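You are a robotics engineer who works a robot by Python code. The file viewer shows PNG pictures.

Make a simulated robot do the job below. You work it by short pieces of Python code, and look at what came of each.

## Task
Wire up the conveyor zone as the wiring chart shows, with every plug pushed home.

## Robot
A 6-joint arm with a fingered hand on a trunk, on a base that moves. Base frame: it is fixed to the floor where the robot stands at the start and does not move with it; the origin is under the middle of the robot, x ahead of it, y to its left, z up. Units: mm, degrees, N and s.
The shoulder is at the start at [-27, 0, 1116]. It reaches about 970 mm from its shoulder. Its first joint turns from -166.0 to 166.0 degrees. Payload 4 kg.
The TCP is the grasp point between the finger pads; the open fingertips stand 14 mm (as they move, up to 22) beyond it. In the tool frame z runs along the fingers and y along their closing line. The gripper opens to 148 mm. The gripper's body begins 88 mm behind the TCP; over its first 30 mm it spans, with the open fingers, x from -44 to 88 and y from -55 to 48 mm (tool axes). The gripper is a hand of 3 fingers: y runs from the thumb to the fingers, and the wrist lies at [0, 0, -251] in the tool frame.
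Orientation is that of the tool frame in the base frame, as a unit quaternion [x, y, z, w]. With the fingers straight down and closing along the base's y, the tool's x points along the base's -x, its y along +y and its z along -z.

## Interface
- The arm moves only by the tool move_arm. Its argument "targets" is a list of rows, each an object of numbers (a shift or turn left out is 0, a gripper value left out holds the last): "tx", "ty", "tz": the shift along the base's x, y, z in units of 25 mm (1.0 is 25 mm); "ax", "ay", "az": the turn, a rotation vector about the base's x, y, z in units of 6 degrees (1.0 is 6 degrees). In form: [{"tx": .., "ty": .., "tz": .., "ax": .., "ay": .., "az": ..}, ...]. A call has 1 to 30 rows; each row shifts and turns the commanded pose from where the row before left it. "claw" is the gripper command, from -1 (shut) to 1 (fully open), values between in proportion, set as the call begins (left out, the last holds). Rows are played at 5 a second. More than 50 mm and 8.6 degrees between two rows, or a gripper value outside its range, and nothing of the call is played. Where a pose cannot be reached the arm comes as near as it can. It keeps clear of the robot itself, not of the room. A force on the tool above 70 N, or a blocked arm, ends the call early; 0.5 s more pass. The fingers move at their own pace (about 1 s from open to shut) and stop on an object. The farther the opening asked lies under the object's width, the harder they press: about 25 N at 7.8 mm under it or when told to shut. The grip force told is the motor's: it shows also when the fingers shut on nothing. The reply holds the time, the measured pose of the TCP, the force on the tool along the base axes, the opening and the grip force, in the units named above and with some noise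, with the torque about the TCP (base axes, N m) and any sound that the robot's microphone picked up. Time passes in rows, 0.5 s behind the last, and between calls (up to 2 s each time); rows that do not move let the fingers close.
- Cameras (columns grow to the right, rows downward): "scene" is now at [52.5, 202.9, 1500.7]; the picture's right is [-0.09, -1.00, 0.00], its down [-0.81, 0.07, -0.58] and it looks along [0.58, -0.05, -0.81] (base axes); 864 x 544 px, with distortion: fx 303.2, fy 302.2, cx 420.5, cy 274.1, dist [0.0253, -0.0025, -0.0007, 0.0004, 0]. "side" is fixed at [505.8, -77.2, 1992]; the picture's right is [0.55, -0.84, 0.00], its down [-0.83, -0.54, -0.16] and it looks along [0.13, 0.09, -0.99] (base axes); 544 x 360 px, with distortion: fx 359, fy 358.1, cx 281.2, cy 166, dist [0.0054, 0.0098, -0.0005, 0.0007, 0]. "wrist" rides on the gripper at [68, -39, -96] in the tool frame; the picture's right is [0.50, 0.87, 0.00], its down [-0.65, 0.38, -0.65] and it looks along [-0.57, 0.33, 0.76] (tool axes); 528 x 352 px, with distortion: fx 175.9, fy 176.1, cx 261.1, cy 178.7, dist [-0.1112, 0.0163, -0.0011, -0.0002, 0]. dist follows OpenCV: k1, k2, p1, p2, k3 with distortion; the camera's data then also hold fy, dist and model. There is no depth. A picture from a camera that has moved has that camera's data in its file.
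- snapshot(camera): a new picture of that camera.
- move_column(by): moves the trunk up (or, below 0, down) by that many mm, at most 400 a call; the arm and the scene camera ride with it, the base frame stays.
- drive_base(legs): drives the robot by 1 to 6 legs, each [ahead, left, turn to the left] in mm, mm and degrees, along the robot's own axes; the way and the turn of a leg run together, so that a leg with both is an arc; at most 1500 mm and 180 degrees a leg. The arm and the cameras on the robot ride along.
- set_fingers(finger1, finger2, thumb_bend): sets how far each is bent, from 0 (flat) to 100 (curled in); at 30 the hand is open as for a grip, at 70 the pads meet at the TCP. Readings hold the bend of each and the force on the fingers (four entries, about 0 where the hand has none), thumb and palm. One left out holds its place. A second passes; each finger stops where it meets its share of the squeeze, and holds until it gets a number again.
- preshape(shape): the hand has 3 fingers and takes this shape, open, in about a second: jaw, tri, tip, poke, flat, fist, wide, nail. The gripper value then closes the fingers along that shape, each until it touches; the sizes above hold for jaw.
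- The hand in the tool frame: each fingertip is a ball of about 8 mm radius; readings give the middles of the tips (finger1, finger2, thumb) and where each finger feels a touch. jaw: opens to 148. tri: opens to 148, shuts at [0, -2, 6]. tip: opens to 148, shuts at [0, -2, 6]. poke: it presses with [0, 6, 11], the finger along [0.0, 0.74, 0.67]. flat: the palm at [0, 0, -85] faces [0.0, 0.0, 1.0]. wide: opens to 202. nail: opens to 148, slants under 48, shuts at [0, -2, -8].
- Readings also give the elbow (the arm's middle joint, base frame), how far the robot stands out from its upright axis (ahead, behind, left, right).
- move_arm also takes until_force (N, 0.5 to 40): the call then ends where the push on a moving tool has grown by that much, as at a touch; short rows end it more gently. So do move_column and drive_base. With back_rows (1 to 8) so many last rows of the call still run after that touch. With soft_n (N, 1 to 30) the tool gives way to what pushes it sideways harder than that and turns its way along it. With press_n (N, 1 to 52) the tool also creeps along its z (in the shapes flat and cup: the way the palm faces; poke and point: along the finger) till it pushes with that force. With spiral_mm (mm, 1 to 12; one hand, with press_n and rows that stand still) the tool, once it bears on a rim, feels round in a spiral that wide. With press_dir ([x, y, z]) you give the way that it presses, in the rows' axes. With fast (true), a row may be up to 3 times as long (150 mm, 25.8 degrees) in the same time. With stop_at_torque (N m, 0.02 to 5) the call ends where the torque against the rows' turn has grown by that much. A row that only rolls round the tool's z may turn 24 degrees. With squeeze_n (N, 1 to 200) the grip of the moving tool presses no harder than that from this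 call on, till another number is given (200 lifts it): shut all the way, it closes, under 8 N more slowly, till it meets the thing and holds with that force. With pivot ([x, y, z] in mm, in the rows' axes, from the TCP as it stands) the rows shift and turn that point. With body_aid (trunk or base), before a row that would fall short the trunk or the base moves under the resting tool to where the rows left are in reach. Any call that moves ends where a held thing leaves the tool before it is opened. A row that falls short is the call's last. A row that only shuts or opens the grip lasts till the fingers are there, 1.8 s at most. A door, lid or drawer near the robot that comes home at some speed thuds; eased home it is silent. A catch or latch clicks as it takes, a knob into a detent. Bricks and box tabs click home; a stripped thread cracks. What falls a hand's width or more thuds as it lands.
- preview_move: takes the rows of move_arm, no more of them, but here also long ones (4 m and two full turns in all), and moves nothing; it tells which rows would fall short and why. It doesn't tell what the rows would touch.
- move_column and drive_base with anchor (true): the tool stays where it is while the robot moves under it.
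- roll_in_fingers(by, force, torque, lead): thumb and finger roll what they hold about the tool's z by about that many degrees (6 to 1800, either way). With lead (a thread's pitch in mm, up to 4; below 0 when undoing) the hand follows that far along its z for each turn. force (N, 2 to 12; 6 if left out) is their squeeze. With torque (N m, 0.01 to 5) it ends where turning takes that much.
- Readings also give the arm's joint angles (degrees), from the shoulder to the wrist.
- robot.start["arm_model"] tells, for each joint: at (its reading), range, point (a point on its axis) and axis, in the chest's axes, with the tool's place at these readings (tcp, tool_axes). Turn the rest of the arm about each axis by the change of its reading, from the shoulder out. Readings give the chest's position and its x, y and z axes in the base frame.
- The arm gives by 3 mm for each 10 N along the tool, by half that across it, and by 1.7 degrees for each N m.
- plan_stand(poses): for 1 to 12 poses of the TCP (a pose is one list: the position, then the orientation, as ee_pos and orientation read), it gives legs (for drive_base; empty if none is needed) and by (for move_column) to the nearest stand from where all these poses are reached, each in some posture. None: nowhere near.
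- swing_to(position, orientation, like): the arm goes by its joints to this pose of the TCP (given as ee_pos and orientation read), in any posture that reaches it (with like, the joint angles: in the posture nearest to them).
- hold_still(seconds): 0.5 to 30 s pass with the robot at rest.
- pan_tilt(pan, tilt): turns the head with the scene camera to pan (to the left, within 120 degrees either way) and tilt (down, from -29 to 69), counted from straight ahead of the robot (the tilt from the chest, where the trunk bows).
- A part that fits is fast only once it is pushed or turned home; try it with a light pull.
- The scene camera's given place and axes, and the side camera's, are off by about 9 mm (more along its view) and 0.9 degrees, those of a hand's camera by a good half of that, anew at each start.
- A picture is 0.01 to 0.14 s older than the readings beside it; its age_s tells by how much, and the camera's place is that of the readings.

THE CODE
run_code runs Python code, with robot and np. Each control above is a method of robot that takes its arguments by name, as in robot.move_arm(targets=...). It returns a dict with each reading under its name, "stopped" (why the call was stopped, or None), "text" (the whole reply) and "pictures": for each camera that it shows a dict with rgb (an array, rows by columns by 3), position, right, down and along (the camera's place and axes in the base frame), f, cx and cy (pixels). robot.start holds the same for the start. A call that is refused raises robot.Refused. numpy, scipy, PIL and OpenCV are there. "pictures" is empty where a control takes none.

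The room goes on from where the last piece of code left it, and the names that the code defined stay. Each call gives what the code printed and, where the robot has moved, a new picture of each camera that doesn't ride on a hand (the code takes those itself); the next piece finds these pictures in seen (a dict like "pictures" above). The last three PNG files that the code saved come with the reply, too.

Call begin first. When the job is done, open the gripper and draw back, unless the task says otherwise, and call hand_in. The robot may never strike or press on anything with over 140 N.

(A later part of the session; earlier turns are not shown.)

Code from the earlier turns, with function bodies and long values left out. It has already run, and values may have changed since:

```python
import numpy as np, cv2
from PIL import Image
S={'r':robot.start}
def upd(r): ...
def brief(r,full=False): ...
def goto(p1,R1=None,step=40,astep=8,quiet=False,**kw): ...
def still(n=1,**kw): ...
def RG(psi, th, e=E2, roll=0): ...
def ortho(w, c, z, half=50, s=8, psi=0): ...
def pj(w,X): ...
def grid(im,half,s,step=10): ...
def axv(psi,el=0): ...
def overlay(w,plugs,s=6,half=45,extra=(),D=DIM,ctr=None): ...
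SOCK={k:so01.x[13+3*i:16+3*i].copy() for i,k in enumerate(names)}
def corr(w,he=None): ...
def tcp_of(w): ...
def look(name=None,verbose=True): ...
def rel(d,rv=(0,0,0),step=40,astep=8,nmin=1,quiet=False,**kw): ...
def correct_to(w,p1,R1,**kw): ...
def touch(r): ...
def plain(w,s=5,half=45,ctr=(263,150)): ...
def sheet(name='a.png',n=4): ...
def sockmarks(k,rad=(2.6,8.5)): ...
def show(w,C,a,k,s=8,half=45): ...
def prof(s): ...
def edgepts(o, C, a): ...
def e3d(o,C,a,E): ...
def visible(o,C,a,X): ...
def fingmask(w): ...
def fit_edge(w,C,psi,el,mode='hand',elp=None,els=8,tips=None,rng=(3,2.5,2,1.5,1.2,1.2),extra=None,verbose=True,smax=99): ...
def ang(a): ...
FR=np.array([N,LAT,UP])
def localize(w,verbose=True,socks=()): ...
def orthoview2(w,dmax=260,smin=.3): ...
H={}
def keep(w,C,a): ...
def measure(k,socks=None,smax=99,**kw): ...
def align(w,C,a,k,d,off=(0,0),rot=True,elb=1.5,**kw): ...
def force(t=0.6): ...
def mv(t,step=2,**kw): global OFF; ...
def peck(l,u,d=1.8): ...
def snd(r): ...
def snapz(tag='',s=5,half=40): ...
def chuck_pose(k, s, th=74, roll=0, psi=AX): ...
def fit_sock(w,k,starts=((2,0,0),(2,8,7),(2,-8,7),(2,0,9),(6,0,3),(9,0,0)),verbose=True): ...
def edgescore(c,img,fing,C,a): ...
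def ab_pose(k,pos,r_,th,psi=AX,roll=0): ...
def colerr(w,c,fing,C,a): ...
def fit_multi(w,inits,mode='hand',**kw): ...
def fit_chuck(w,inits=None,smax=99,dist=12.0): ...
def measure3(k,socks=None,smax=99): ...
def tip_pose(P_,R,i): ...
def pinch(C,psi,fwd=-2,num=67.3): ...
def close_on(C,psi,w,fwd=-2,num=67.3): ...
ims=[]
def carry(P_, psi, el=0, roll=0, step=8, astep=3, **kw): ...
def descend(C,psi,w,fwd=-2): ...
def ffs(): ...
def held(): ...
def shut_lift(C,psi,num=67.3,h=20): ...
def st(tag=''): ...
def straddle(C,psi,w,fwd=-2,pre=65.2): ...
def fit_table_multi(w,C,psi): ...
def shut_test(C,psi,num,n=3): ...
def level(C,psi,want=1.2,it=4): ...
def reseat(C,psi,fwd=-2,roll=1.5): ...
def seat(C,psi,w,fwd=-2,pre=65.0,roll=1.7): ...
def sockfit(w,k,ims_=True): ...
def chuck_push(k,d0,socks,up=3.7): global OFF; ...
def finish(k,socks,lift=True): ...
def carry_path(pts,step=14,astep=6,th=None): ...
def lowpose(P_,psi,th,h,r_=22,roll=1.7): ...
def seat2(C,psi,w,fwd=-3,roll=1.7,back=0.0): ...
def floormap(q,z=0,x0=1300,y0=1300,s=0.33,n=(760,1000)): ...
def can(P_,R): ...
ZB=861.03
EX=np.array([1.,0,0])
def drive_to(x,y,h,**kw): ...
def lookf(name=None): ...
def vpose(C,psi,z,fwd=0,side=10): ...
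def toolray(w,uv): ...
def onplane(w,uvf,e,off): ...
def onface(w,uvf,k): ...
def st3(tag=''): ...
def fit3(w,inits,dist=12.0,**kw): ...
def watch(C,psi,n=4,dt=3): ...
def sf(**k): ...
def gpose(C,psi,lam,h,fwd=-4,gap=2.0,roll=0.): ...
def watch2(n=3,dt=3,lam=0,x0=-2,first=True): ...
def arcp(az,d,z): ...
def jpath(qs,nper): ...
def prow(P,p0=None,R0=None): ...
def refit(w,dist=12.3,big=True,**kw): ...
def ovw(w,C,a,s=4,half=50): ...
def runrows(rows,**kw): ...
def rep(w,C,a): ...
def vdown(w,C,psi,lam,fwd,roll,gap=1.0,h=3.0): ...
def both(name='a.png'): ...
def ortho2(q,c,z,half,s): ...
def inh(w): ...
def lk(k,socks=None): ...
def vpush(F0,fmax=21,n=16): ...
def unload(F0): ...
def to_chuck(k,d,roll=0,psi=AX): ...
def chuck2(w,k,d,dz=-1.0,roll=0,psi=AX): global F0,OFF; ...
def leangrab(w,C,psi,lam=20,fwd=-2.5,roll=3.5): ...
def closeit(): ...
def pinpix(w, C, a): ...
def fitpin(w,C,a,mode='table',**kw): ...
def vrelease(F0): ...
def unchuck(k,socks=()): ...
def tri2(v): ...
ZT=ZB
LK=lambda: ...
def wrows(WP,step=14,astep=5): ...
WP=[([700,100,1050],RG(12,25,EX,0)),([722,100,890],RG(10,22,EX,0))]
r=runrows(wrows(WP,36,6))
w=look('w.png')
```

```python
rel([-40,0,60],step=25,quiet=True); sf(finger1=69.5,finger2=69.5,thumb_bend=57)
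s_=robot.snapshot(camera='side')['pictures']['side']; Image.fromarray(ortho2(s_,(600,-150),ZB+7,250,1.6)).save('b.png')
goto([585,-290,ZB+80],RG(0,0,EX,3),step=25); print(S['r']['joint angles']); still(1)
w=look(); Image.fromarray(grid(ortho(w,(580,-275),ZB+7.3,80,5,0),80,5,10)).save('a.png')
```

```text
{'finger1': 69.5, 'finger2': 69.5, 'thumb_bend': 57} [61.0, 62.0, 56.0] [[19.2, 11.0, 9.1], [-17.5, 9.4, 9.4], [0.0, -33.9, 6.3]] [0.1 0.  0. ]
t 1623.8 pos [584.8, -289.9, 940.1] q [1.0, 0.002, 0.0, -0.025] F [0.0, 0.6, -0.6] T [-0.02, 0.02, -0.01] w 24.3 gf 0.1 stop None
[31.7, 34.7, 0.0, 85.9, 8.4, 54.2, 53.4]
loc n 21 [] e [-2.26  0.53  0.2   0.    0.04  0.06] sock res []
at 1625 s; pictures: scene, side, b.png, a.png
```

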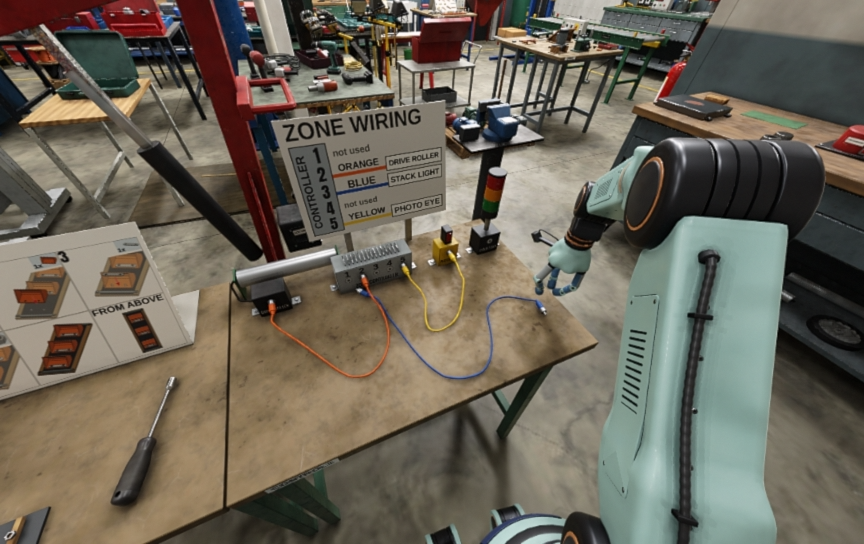

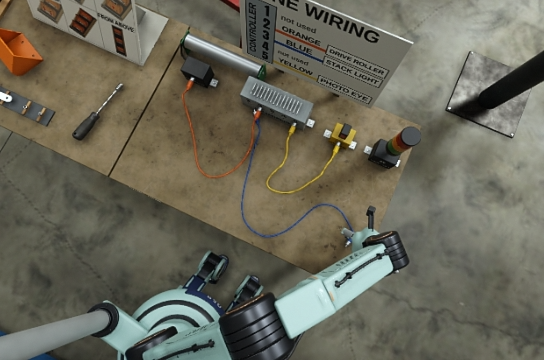

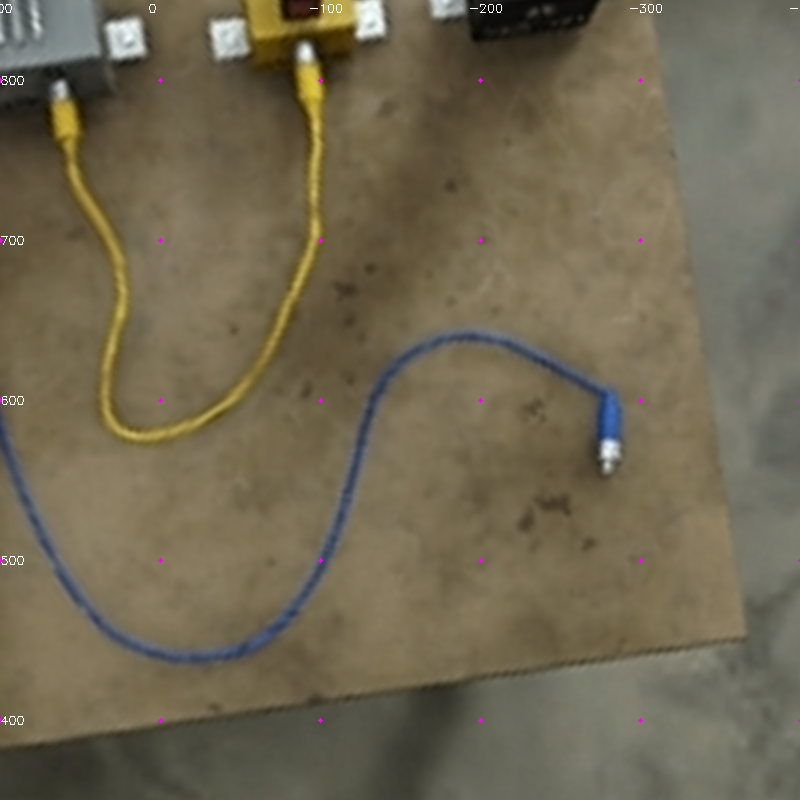

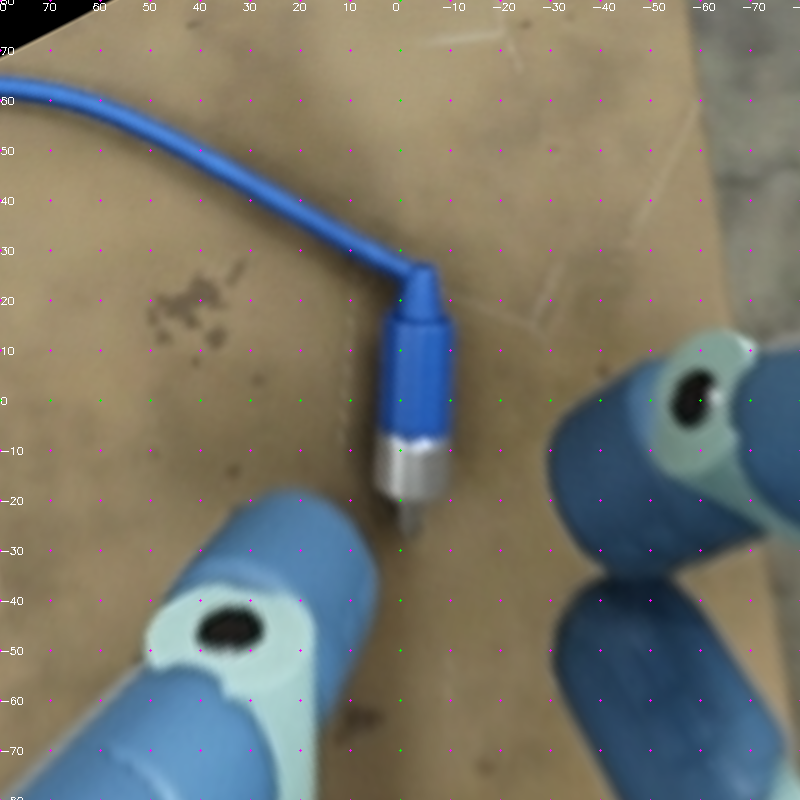

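```python
def vdown2(w,C,psi,lam,fwd,roll,gap=1.0,h=3.0):
    p1,R1=gpose(C,psi+180,lam,h,fwd=fwd,gap=gap,roll=roll)
    correct_to(w,p1,R1,step=8,quiet=True); still(1)
    F0=np.array(upd(robot.hold_still(seconds=.6))['mean force']); print('ff',ffs())
    if ffs()[:2].max()<.7:
      for i in range(9):
        rel([0,0,-.7],quiet=True); r=upd(robot.hold_still(seconds=.5)); F=np.array(r['mean force'])-F0; print(r['ee_pos'],F.round(2),ffs())
        if F[2]>1.2 or ffs()[:2].max()>.7: break
    w=LK(); st3('down'); C,a=fit_table_multi(w,C,psi); rep(w,C,a); ims.append(ovw(w,C,a))
    return w,C,a
C,a=fit_table_multi(w,np.array([585,-278,ZB+7.3]),177); psi=ang(a)[0]
p1,R1=gpose(C,psi+180,0,18,fwd=-4,gap=1,roll=3); correct_to(w,p1,R1,step=10,quiet=True); still(1)
w=look(); C,a=fit_table_multi(w,C,psi); psi=ang(a)[0]; rep(w,C,a)
ims.clear(); w,C,a=vdown2(w,C,psi,0,-4,3); psi=ang(a)[0]; print(touch(S['r']))
if ffs()[2]<.5:
    sf(thumb_bend=69); still(3); st3('closed'); print(touch(S['r'])); w=look(); ims.append(plain(w,4,50,(265,152)))
sheet('a.png',2)
```

```text
scores [1.91, 1.91, 1.91, 1.91, 1.91, 1.91]
C [ 585.45 -278.24  868.28] psi 177.3 el 0.0 tips axial [7.9 1.8] dist [67.7, 70.6] up [65.5 67. ] n 137 rms 0.29 sd [0.2 0.1 0.1 0.4 0.2]
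loc n 6 [] e [-0.71  0.26 -0.22  0.01 -0.    0.02] sock res []
   scores [1.79, 1.78, 1.78, 1.78, 1.78, 1.77]
C [ 585.57 -278.59  868.3 ] psi 177.5 el 0.1 tips axial [11.8  3.6] dist [25.4, 31.2] up [19.6 21.2] n 159 rms 0.43 sd [0.1 0.1 0.1 0.3 0.2]
   axial [-5.3 11.8  3.6] left [ 15.7  16.1 -22.9] z [26.9 26.9 28.5]
ff [0. 0. 0.]
[581.7, -289.2, 877.1] [-0.17 -0.08 -0.18] [0.1 0.  0. ]
[581.7, -289.2, 877.1] [-0.25 -0.07 -0.08] [0. 0. 0.]
[581.3, -289.8, 876.5] [ 0.04 -0.13 -0.3 ] [0. 0. 0.]
[581.3, -289.8, 876.5] [-0.25 -0.01  0.09] [0.1 0.  0. ]
[580.7, -289.3, 875.3] [ 0.38 -0.29  0.6 ] [0.4 0.2 0. ]
[580.5, -289.3, 875.2] [ 0.02 -0.22  2.11] [0.4 3.2 0. ]
down 1634.8 F [0.8, 0.4, 2.7] ff [1.5 1.  0. ] bend [69.0, 68.0, 56.0] tips [[8.9, 5.2, 5.8], [-11.5, 3.1, 6.2], [0.0, -33.9, 6.3]] z [8.3 8.  9.7] None
   scores [1.75, 1.75, 1.75, 1.75, 1.74, 1.72]
C [ 585.82 -277.64  868.29] psi 176.9 el 0.1 tips axial [15.   3.8] dist [14.7, 22.4] up [0.3 2.1] n 139 rms 0.42 sd [0.1 0.1 0.1 0.3 0.2]
   axial [-5.4 15.   3.8] left [ 16.7  14.7 -22.3] z [7.9 7.6 9.4]
['touch: [[4.8, 8.2, 14.4], [-7.8, 6.0, 14.9], -]']
{'thumb_bend': 69} [68.0, 67.0, 69.0] [[8.5, 10.5, 7.2], [-9.1, 10.4, 5.1], [0.2, -14.1, 8.5]] [11.9 11.  24. ]
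closed 1637.0 F [0.3, 1.0, 4.4] ff [11.7 12.9 24.9] bend [68.0, 67.0, 69.0] tips [[8.5, 10.5, 7.2], [-9.1, 10.4, 5.1], [0.2, -14.1, 8.5]] z [7.6 9.6 7.5] None
['touch: [[8.1, 5.6, 8.1], [-7.9, 4.7, 7.2], [0.4, -8.7, 7.7]]']
loc n 10 [] e [-1.94  0.48  1.01  0.02  0.03  0.01] sock res []
at 1638 s; pictures: scene, side, a.png
```

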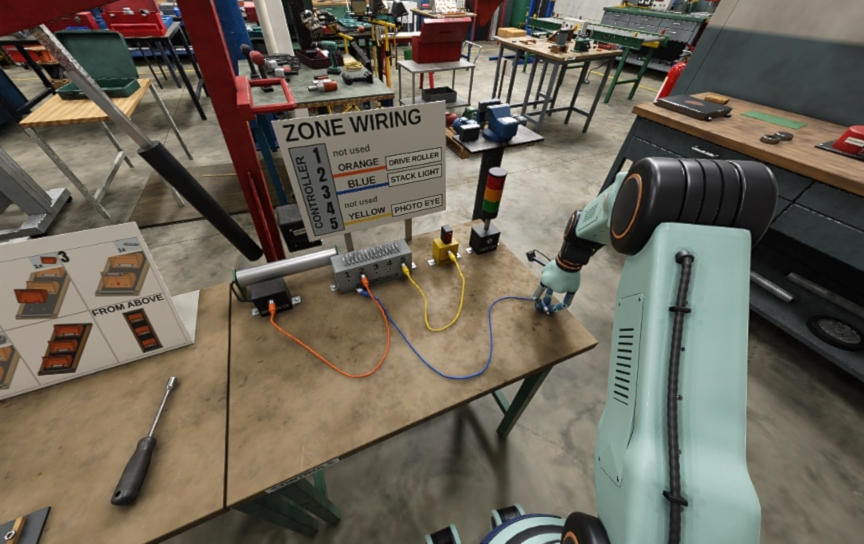

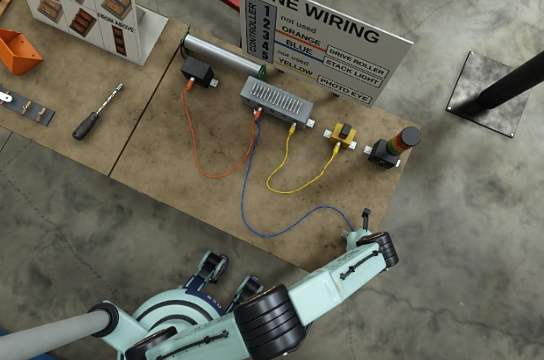

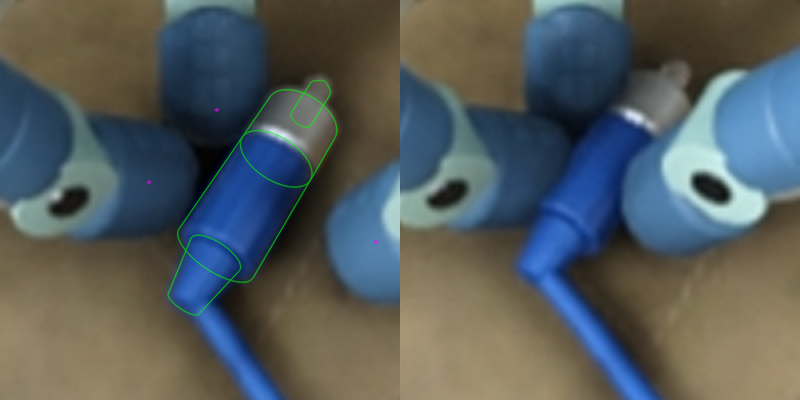

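```python
rel([0,0,16],step=6,quiet=True)
WP=[([625,-295,ZB+32],RG(75,0,EX,3)),([690,-280,ZB+32],RG(140,0,EX,3)),([750,-245,ZB+30],RG(186,0,EX,3))]
rows=wrows(WP,10,6); print(robot.preview_move(targets=wrows(WP,400,90))['text'])
r=runrows(rows); brief(r,True); print(touch(r)); q,s_=both()
```

```text
every row is in reach
fingertips at the last pose, as now bent (base frame): [[741.0, -237.0, 884.0], [758.0, -235.0, 883.0], [752.0, -260.0, 883.0]]
t 1645.6 pos [748.3, -244.9, 889.6] q [-0.053, 0.998, -0.029, 0.001] F [-0.2, -0.2, 0.3] T [0.01, 0.01, 0.01] w 9.7 gf 23.3 stop None
   bend [68.0, 67.0, 69.0] ff [11.2, 12.1, 0.0, 0.0, 23.4, 0.0] tips [[8.5, 10.5, 7.2], [-8.6, 9.9, 7.7], [0.2, -14.1, 8.5]] J [19.0, 59.1, 0.0, 44.3, -0.4, 67.7, -114.5]
['touch: [[7.5, 6.2, 8.0], [-8.6, 4.9, 6.8], [-0.5, -9.9, 8.2]]']
at 1646 s; pictures: scene, side, a.png
```

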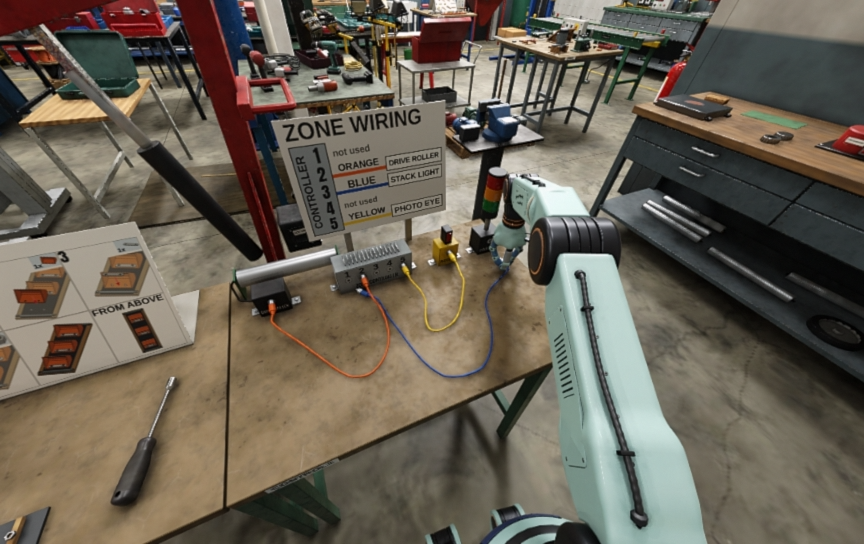

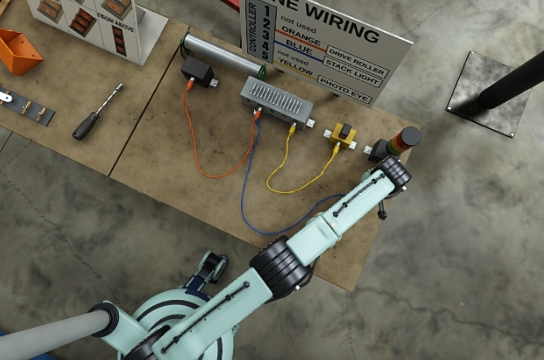

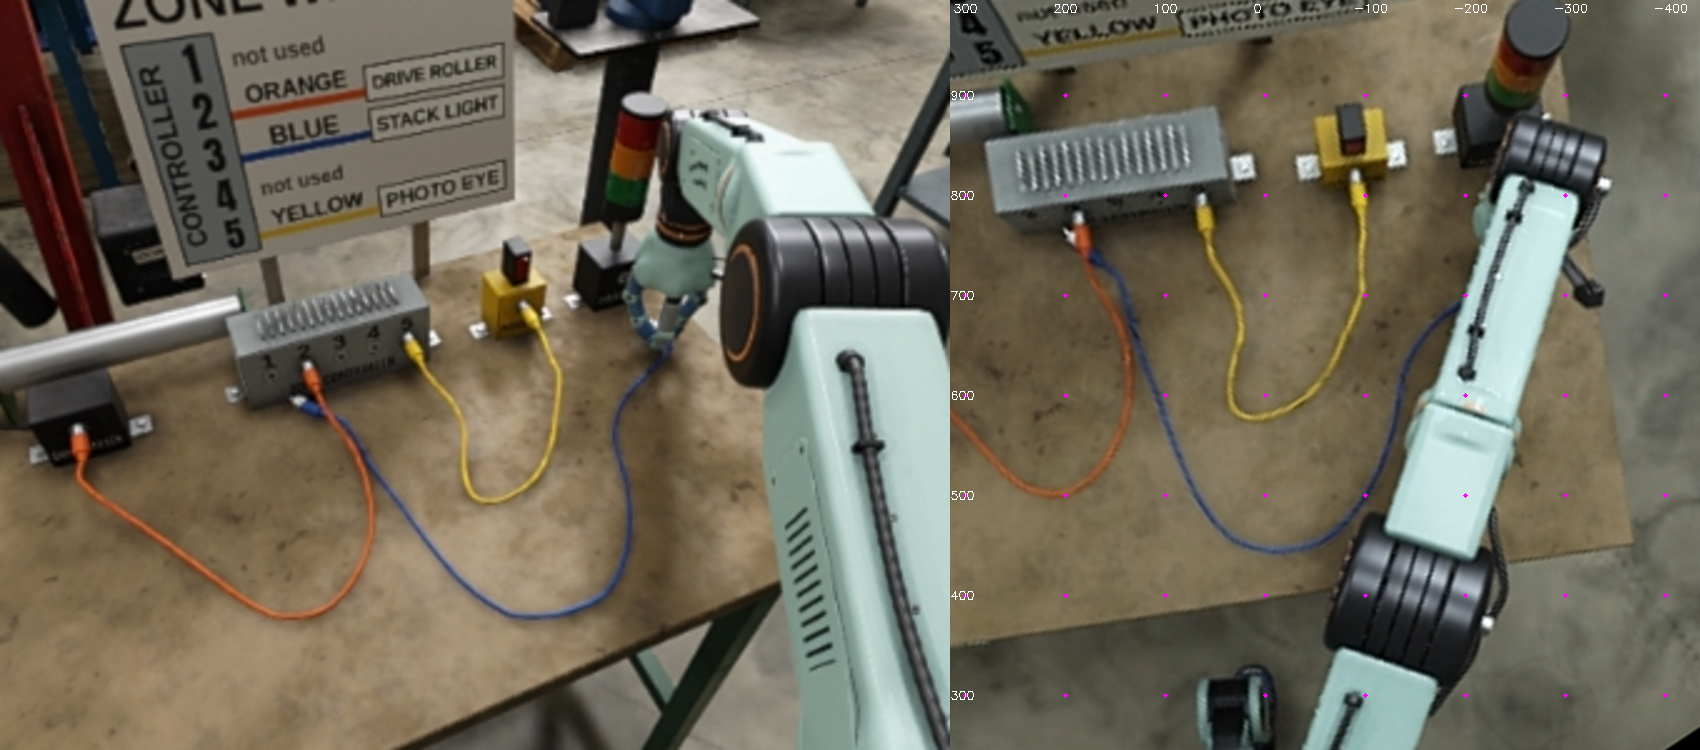

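```python
goto([742,-240,ZB+18],RG(186,0,EX,1),step=4); still(1); st3('low')
sf(finger1=69.5,finger2=69.5,thumb_bend=57); upd(robot.hold_still(seconds=.7)); rel([0,3,30],step=6,quiet=True)
WP=[([670,-250,ZB+75],RG(170,0,EX,3)),([670,-250,ZB+75],RG(90,0,EX,3)),([680,-250,ZB+70],RG(8,18,EX,3)),([735,-258,ZB+55],RG(8,20,EX,3))]
r=runrows(wrows(WP,20,8)); sf(finger1=72,finger2=72,thumb_bend=57)
w=look('w.png'); Image.fromarray(grid(ortho(w,(740,-245),ZB+7.3,60,6,0),60,6,10)).save('a.png')
```

```text
t 1646.9 pos [743.0, -240.8, 881.5] q [-0.052, 0.999, -0.01, 0.002] F [-0.5, -0.8, -0.1] T [-0.01, 0.01, 0.0] w 9.7 gf 23.5 stop None
low 1647.1 F [0.8, 0.5, -1.1] ff [11.2 12.2 23.4] bend [68.0, 67.0, 69.0] tips [[8.5, 10.5, 7.2], [-8.6, 9.9, 7.7], [0.2, -14.1, 8.5]] z [13.1 12.6 12.2] None
{'finger1': 69.5, 'finger2': 69.5, 'thumb_bend': 57} [69.0, 69.0, 55.0] [[8.3, 5.0, 7.1], [-7.8, 5.1, 5.7], [-0.1, -35.8, 5.9]] [0. 0. 0.]
{'finger1': 72, 'finger2': 72, 'thumb_bend': 57} [71.0, 71.0, 56.0] [[6.8, 2.2, 5.4], [-6.2, 2.9, 5.1], [0.1, -35.0, 5.7]] [0. 0. 0.]
loc n 30 [] e [-1.75 -0.26 -0.8  -0.02  0.   -0.08] sock res []
at 1658 s; pictures: scene, side, w.png, a.png
```

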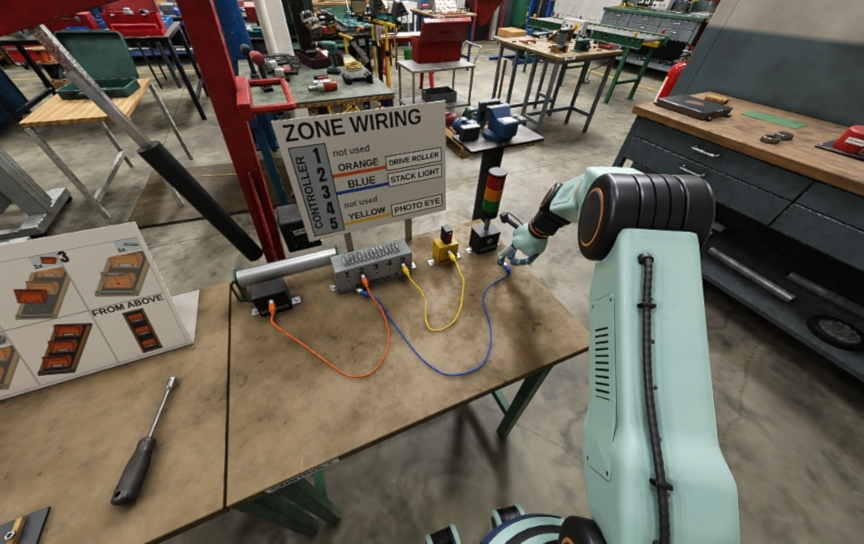

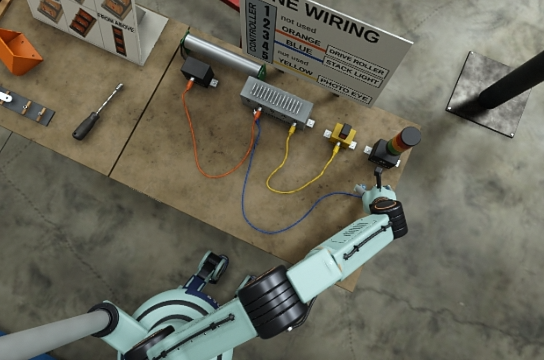

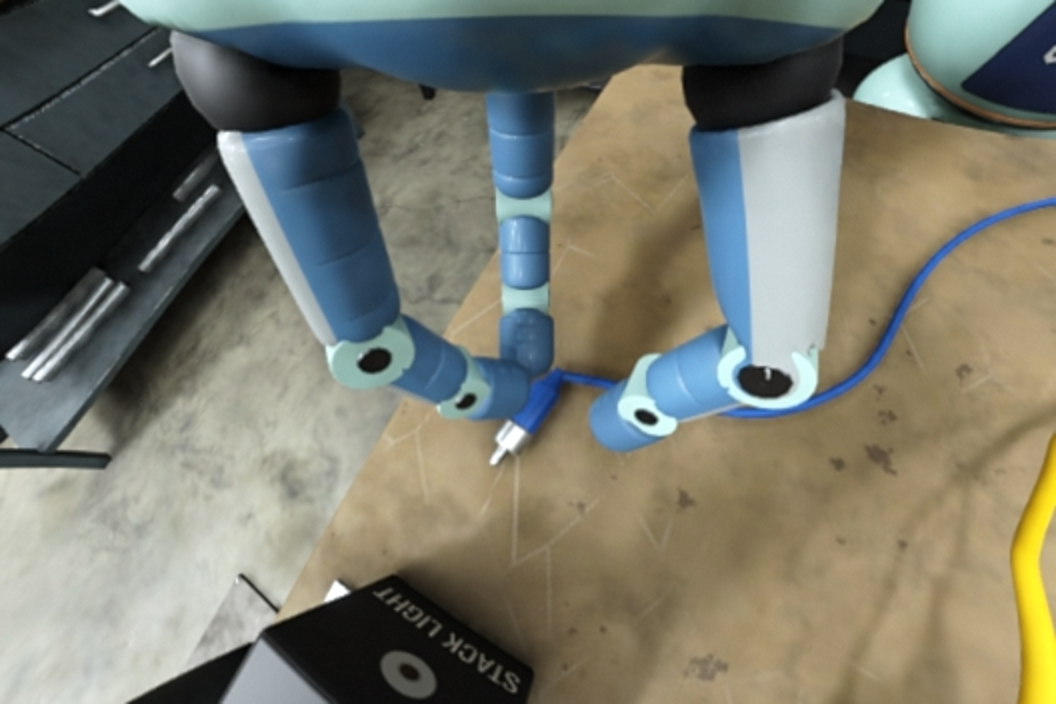

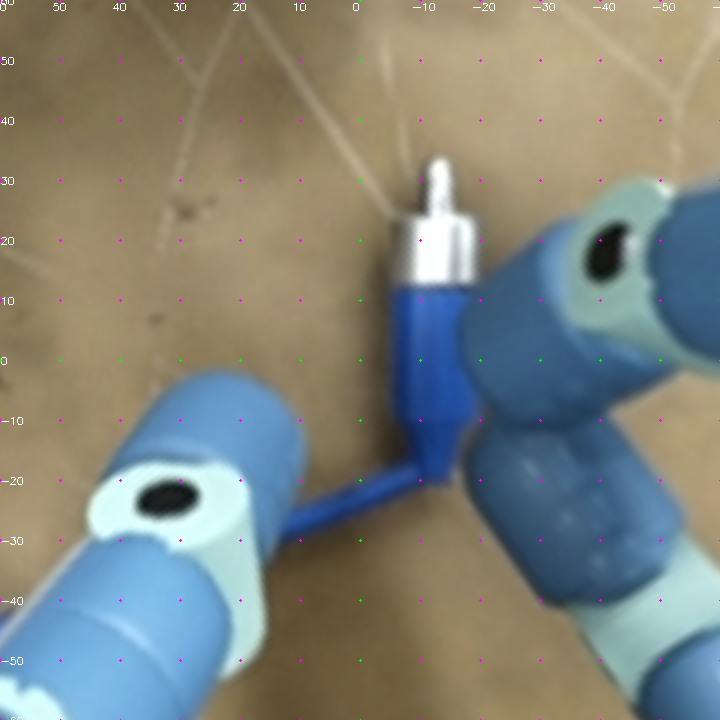

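```python
def closeit():
    sf(thumb_bend=69); still(3); st3('closed'); print(touch(S['r']))
    w=LK(); p,R=tcp_of(w); T=p+R.apply(w['tips']); mid=((T[0]+T[1])/2+T[2])/2; ps=ang(R.apply(EX))[0]
    C,a=fitpin(w,np.r_[mid[:2],ZT+7.3]+axv(ps)*2.5,axv(ps)); keep(w,C,a); rep(w,C,a)
    print('in tool',H['C'].round(1),H['a'].round(3)); ims.append(ovw(w,C,a)); return w,C,a
ims.clear(); w,C,a=leangrab(w,np.array([742,-257,ZB+7.3]),-1)
if ffs()[2]<.5: w,C,a=closeit(); wb=w
sheet('a.png',2); Image.fromarray(np.hstack([ovw(w,C,a,8,40),plain(w,8,40,(265,152))])).save('b.png')
```

```text
scores [1.55, 1.49, 1.49, 1.49, 1.49, 1.49]
C [ 741.37 -257.72  868.28] psi -0.2 el -0.0 tips axial [-8.6 -7.9] dist [39.3, 55.0] up [39.2 42.4] n 125 rms 0.39 sd [0.1 0.1 0.1 0.4 0.2]
   scores [1.46, 1.44, 1.44, 1.44, 1.44, 1.44]
C [ 741.45 -257.11  868.28] psi -0.6 el -0.0 tips axial [-8.2 -2.4] dist [24.8, 29.9] up [17.7 21.8] n 145 rms 0.40 sd [0.1 0.1 0.1 0.3 0.2]
   axial [ 4.2 -8.2 -2.4] left [-16.7 -17.3  20.5] z [29.2 25.  29. ]
ff [0.1 0.1 0. ]
[736.1, -270.5, 880.1] [-0.49  0.64 -0.46] [0.1 0.  0. ]
[736.0, -269.8, 878.5] [-0.28  0.31  0.02] [0. 0. 0.]
[735.8, -271.3, 877.4] [ 0.   -0.03 -0.04] [0. 0. 0.]
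[735.8, -271.3, 877.4] [-0.44  0.03 -0.14] [0.1 0.  0. ]
[734.9, -271.0, 877.0] [0.03 0.24 0.15] [0.  0.1 0. ]
[735.5, -270.9, 876.1] [-0.39 -0.32  0.04] [0.1 0.  0. ]
[736.3, -270.8, 875.6] [-0.47  0.3   0.51] [0. 0. 0.]
[736.1, -270.9, 875.1] [-0.25 -0.13  1.13] [0. 0. 0.]
[736.1, -270.9, 875.1] [-0.14 -0.28  1.59] [0.  0.1 0.1]
down 1671.1 F [-1.7, -1.2, 1.5] ff [0.1 0.  0.1] bend [71.0, 71.0, 56.0] tips [[6.8, 2.2, 5.4], [-5.9, 2.7, 4.4], [0.1, -35.0, 5.7]] z [11.2  7.8 11. ] None
   scores [1.52, 1.51, 1.46, 1.46, 1.46, 1.46]
C [ 741.62 -257.09  868.29] psi 1.8 el -0.0 tips axial [-10.   -2.3] dist [15.4, 22.1] up [-0.1  3.2] n 155 rms 0.32 sd [0.1 0.1 0.1 0.4 0.2]
   axial [  2.3 -10.   -2.3] left [-15.7 -15.4  21.9] z [10.6  7.2 10.5]
[]
{'thumb_bend': 69} [69.0, 69.0, 69.0] [[5.0, 9.2, 6.4], [-6.6, 9.5, 5.8], [-0.3, -12.8, 7.6]] [12.9 12.9 22. ]
closed 1673.1 F [1.7, 0.9, 4.2] ff [15.6 15.4 25.8] bend [69.0, 70.0, 68.0] tips [[6.2, 8.2, 5.5], [-6.0, 9.0, 4.6], [-0.1, -13.8, 7.0]] z [11.6  8.2  9.4] None
['touch: [[5.7, 5.1, 11.3], [-5.0, 5.4, 5.4], [-0.5, -9.7, 9.2]]']
   scores [1.05, 1.05, 1.05, 1.05, 1.05, 1.05]
C [ 741.68 -267.76  868.28] psi -1.8 el -0.1 tips axial [-8.9 -3. ] dist [11.2, 12.1] up [1.4 2.6] n 90 rms 0.45 sd [0.1 0.2 0.1 0.4 0.2]
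   axial [ 2.8 -8.9 -3. ] left [-10.3 -11.1  11.8] z [12.   8.6  9.8]
in tool [ 1.9 -1.8  9.7] [0.94 0.02 0.34]
at 1674 s; pictures: scene, side, a.png, b.png
```

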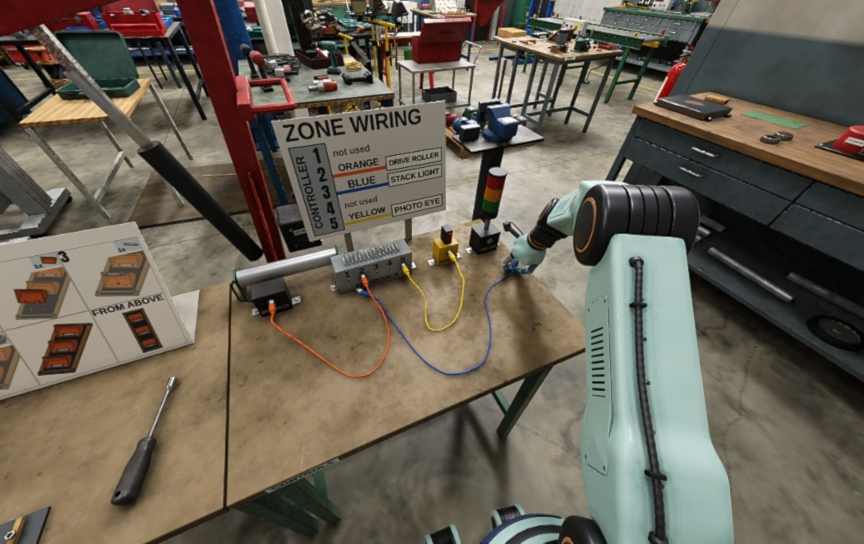

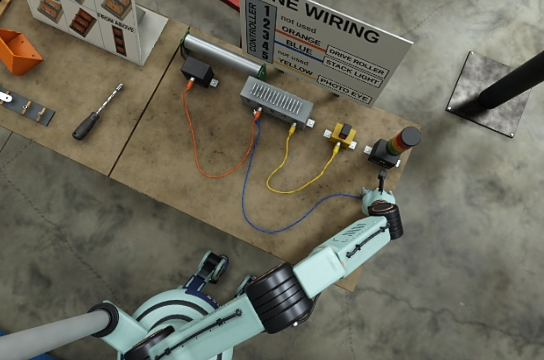

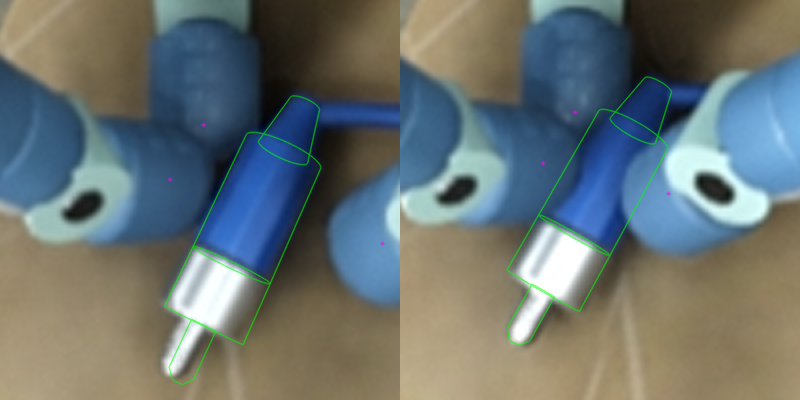

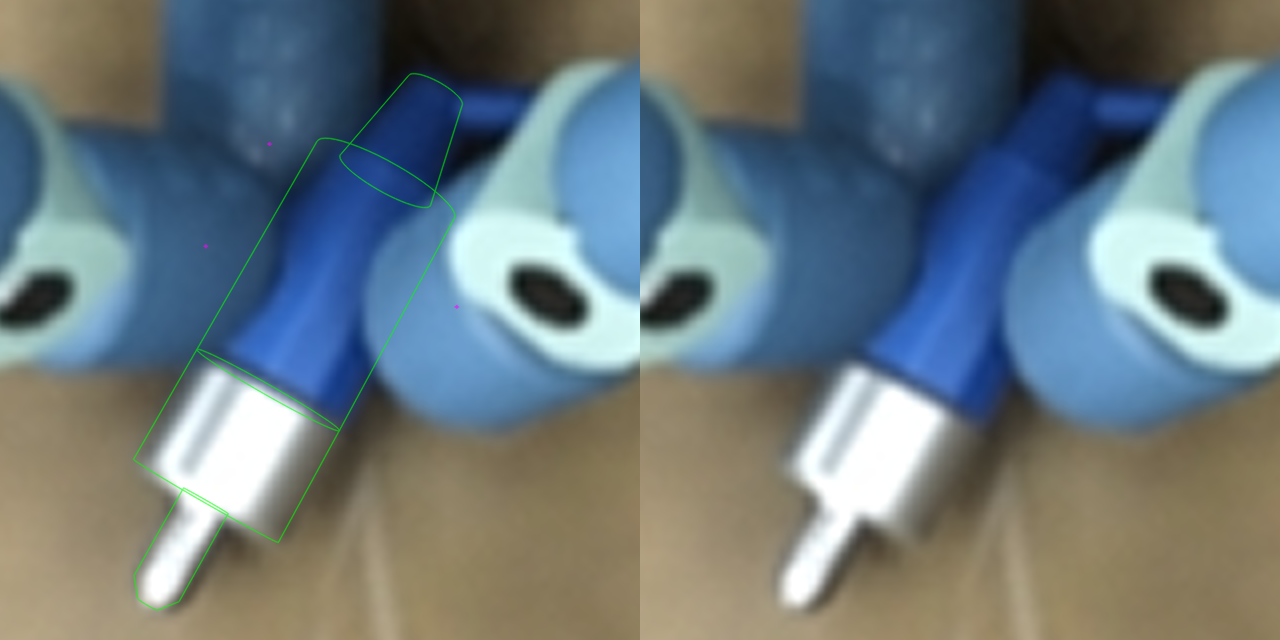

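```python
rel([0,0,22],step=6,quiet=True); rel([0,8,10],axv(0)*-18,step=6,astep=4,quiet=True); w=look(); C,a=inh(w); ims.clear(); ims.append(ovw(w,C,a,7,50)); print(ffs(),touch(S['r']))
align(w,C,a,'stack',24,elb=2,step=8,astep=4); still(1)
w,C,a,e=lk('stack'); c=corr(w); print('camera rel socket',(FR@(c['position']-SOCK['stack'])).round(0))
ims.append(show(w,C,a,'stack',7,50)[:,:700]); sheet('a.png',2)
Image.fromarray(w['rgb'][::-1,::-1]).resize((1056,704),Image.BICUBIC).save('w.png')
```

```text
loc n 35 [] e [-1.37 -1.34  0.05 -0.07  0.    0.04] sock res []
[15.7 15.  23.9] ['touch: [[5.6, 5.1, 11.7], [-5.1, 4.8, 6.6], [0.0, -9.0, 9.5]]']
loc n 10 [] e [-1.19  0.18 -0.88 -0.04 -0.02  0.1 ] sock res []
   pin tip (in,left,up) [-23.    0.8   0.8] psi 8.0 el 2.3 [15.9 15.  24. ]
camera rel socket [-40.  68. 109.]
at 1680 s; pictures: scene, side, a.png, w.png
```

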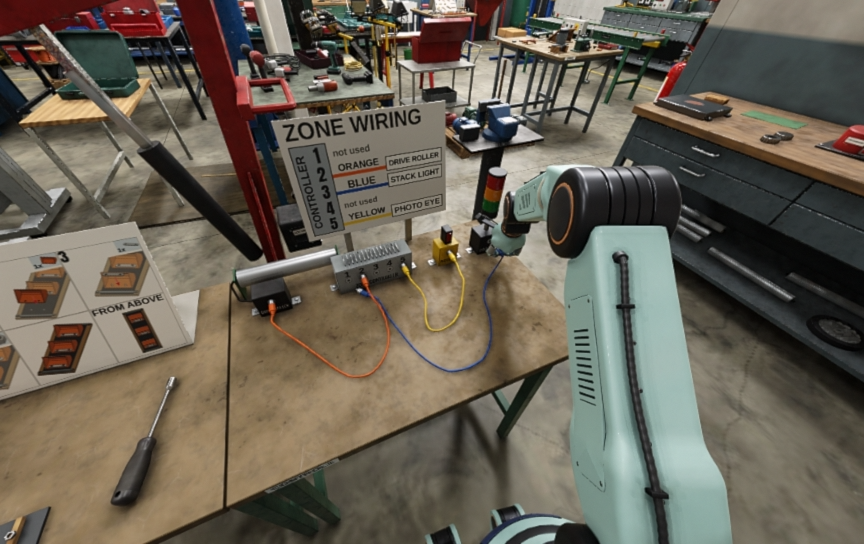

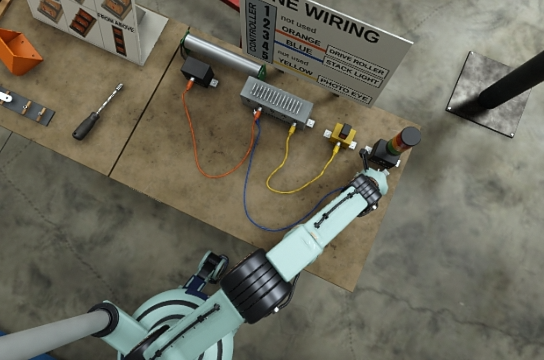

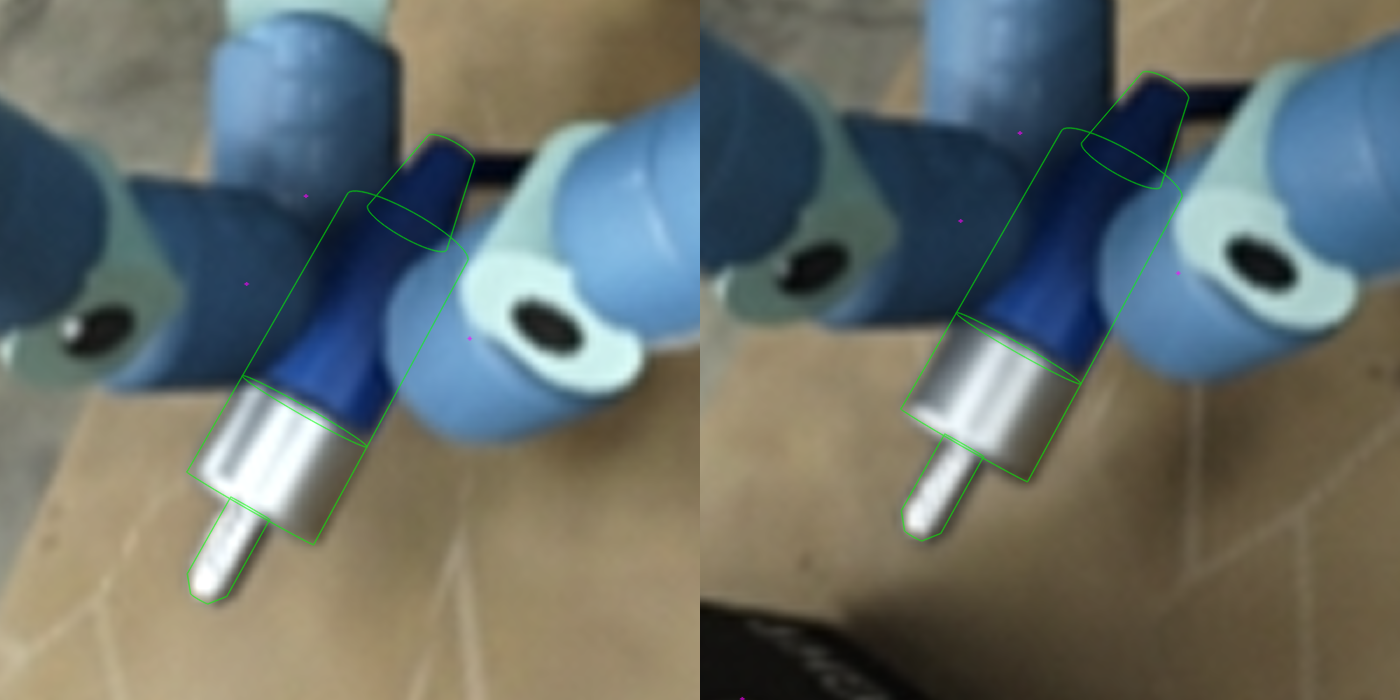

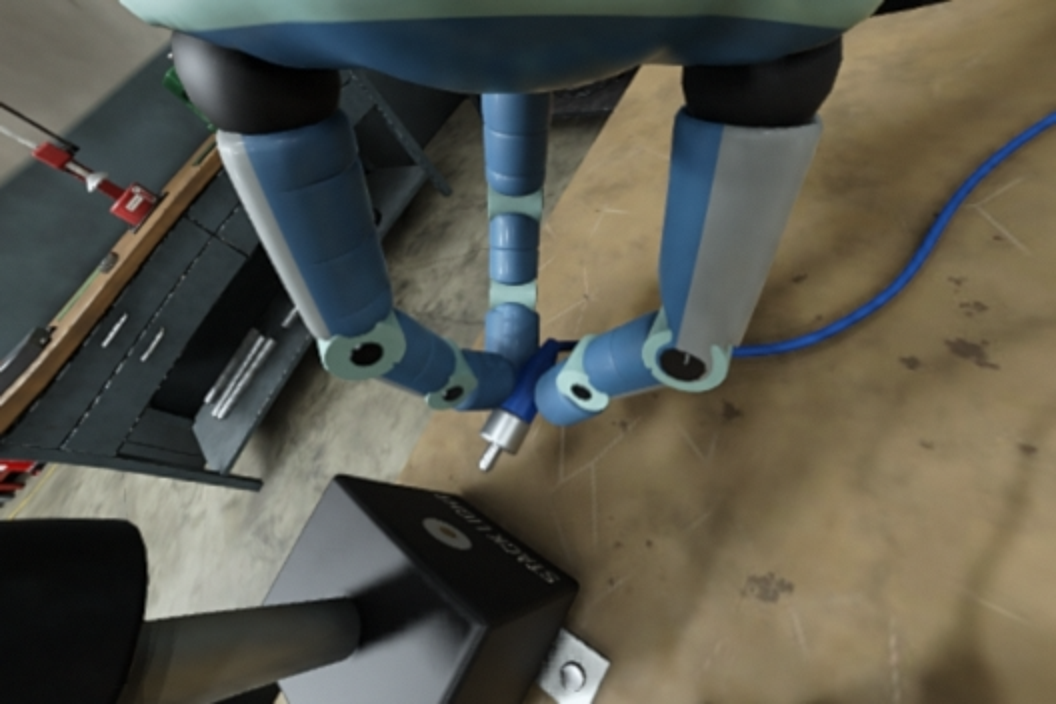

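```python
def sockview(w,k,s=14,half=25):
    c=corr(w); u=pj(c,SOCK[k])[0]; C,a=inh(w)
    return np.hstack([overlay(w,[(C,a)],s,half,sockmarks(k),ctr=u),plain(w,s,half,u)])
Image.fromarray(sockview(w,'stack')).save('a.png')
```

```text
at 1680 s; pictures: a.png
```

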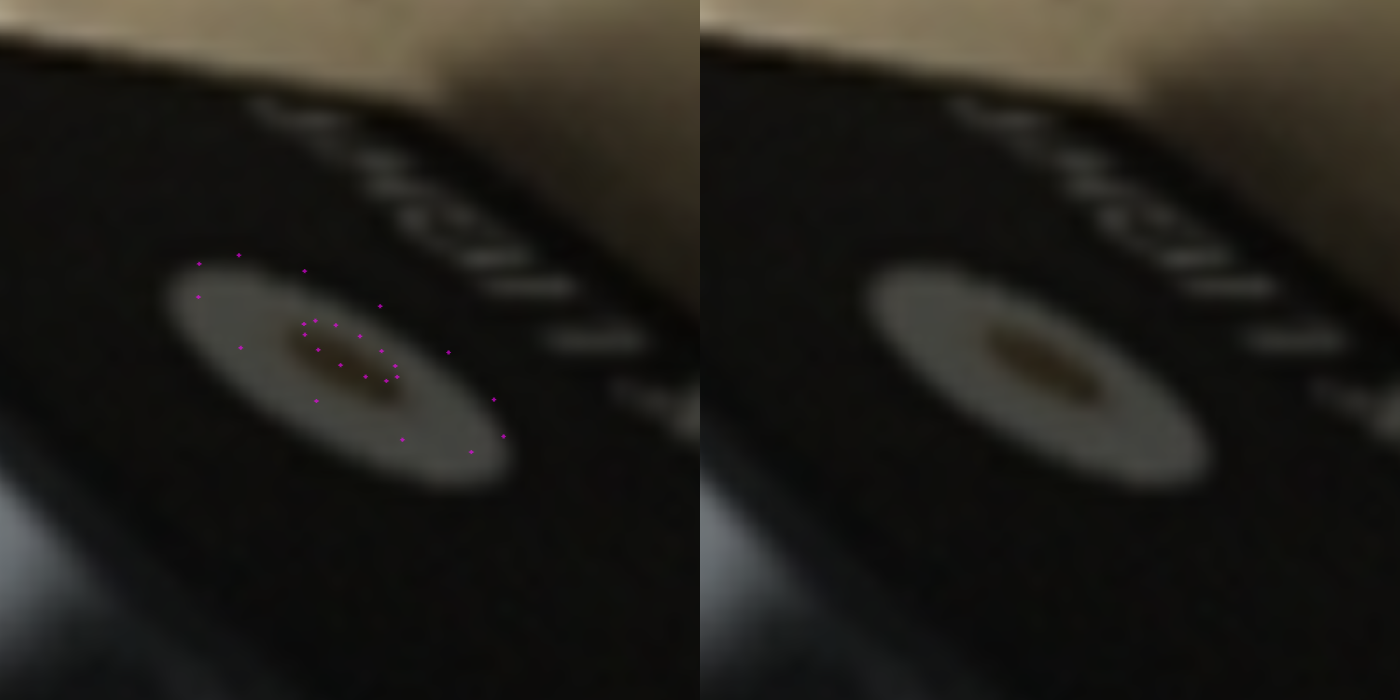

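```python
align(w,C,a,'stack',8,elb=2,step=5,until_force=3); still(1)
w,C,a,e=lk('stack',()); ims.clear(); ims.append(sockview(w,'stack'))
OFF=np.zeros(3); F0=force(.8); print(F0.round(2))
mv([-e[0]-1.0,-e[1]*.8,-e[2]*.8])
for i in range(9):
    mv(OFF+[1.2,0,0]); F=force(.5)-F0; print(OFF.round(1),F.round(1),S['r']['torque'],ffs(),S['r'].get('heard'))
    if F[0]<-5.5: break
w,C,a,e=lk('stack',()); ims.append(show(w,C,a,'stack',7,50)); sheet('a.png',1)
```

```text
loc n 9 [] e [-0.81  0.17 -0.45 -0.04 -0.01  0.1 ] sock res []
   pin tip (in,left,up) [-8.3  0.4 -0. ] psi 8.1 el 2.3 [15.8 15.1 23.9]
[-0.28  0.11  0.04]
[ 8.5 -0.3  0. ] [ 0.6 -0.1 -0.8] [-0.01, 0.02, -0.03] [15.7 15.  24. ] None
[ 9.7 -0.3  0. ] [-0.4 -0.1 -0.9] [-0.03, 0.01, 0.0] [16.3 15.3 24. ] None
[10.9 -0.3  0. ] [-1.9 -1.3 -1.1] [-0.03, 0.05, -0.04] [16.7 15.2 23.8] None
[12.1 -0.3  0. ] [-2.6 -1.3 -0.6] [0.01, 0.05, -0.02] [16.8 15.3 23.6] None
[13.3 -0.3  0. ] [-3.6 -0.9 -0.3] [0.0, 0.01, 0.0] [16.4 14.9 24. ] None
[14.5 -0.3  0. ] [-5.4 -0.9 -0.9] [-0.02, 0.06, -0.03] [16.4 15.4 24.2] None
[15.7 -0.3  0. ] [-6.6 -0.4 -0.6] [-0.01, 0.08, -0.04] [16.4 15.4 24.2] None
loc n 7 [] e [ 0.14 -0.08 -0.14 -0.08 -0.03  0.03] sock res []
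   pin tip (in,left,up) [ 5.5 -0.1 -1. ] psi 8.0 el 1.9 [16.5 15.3 24.2]
at 1690 s; pictures: scene, side, a.png
```

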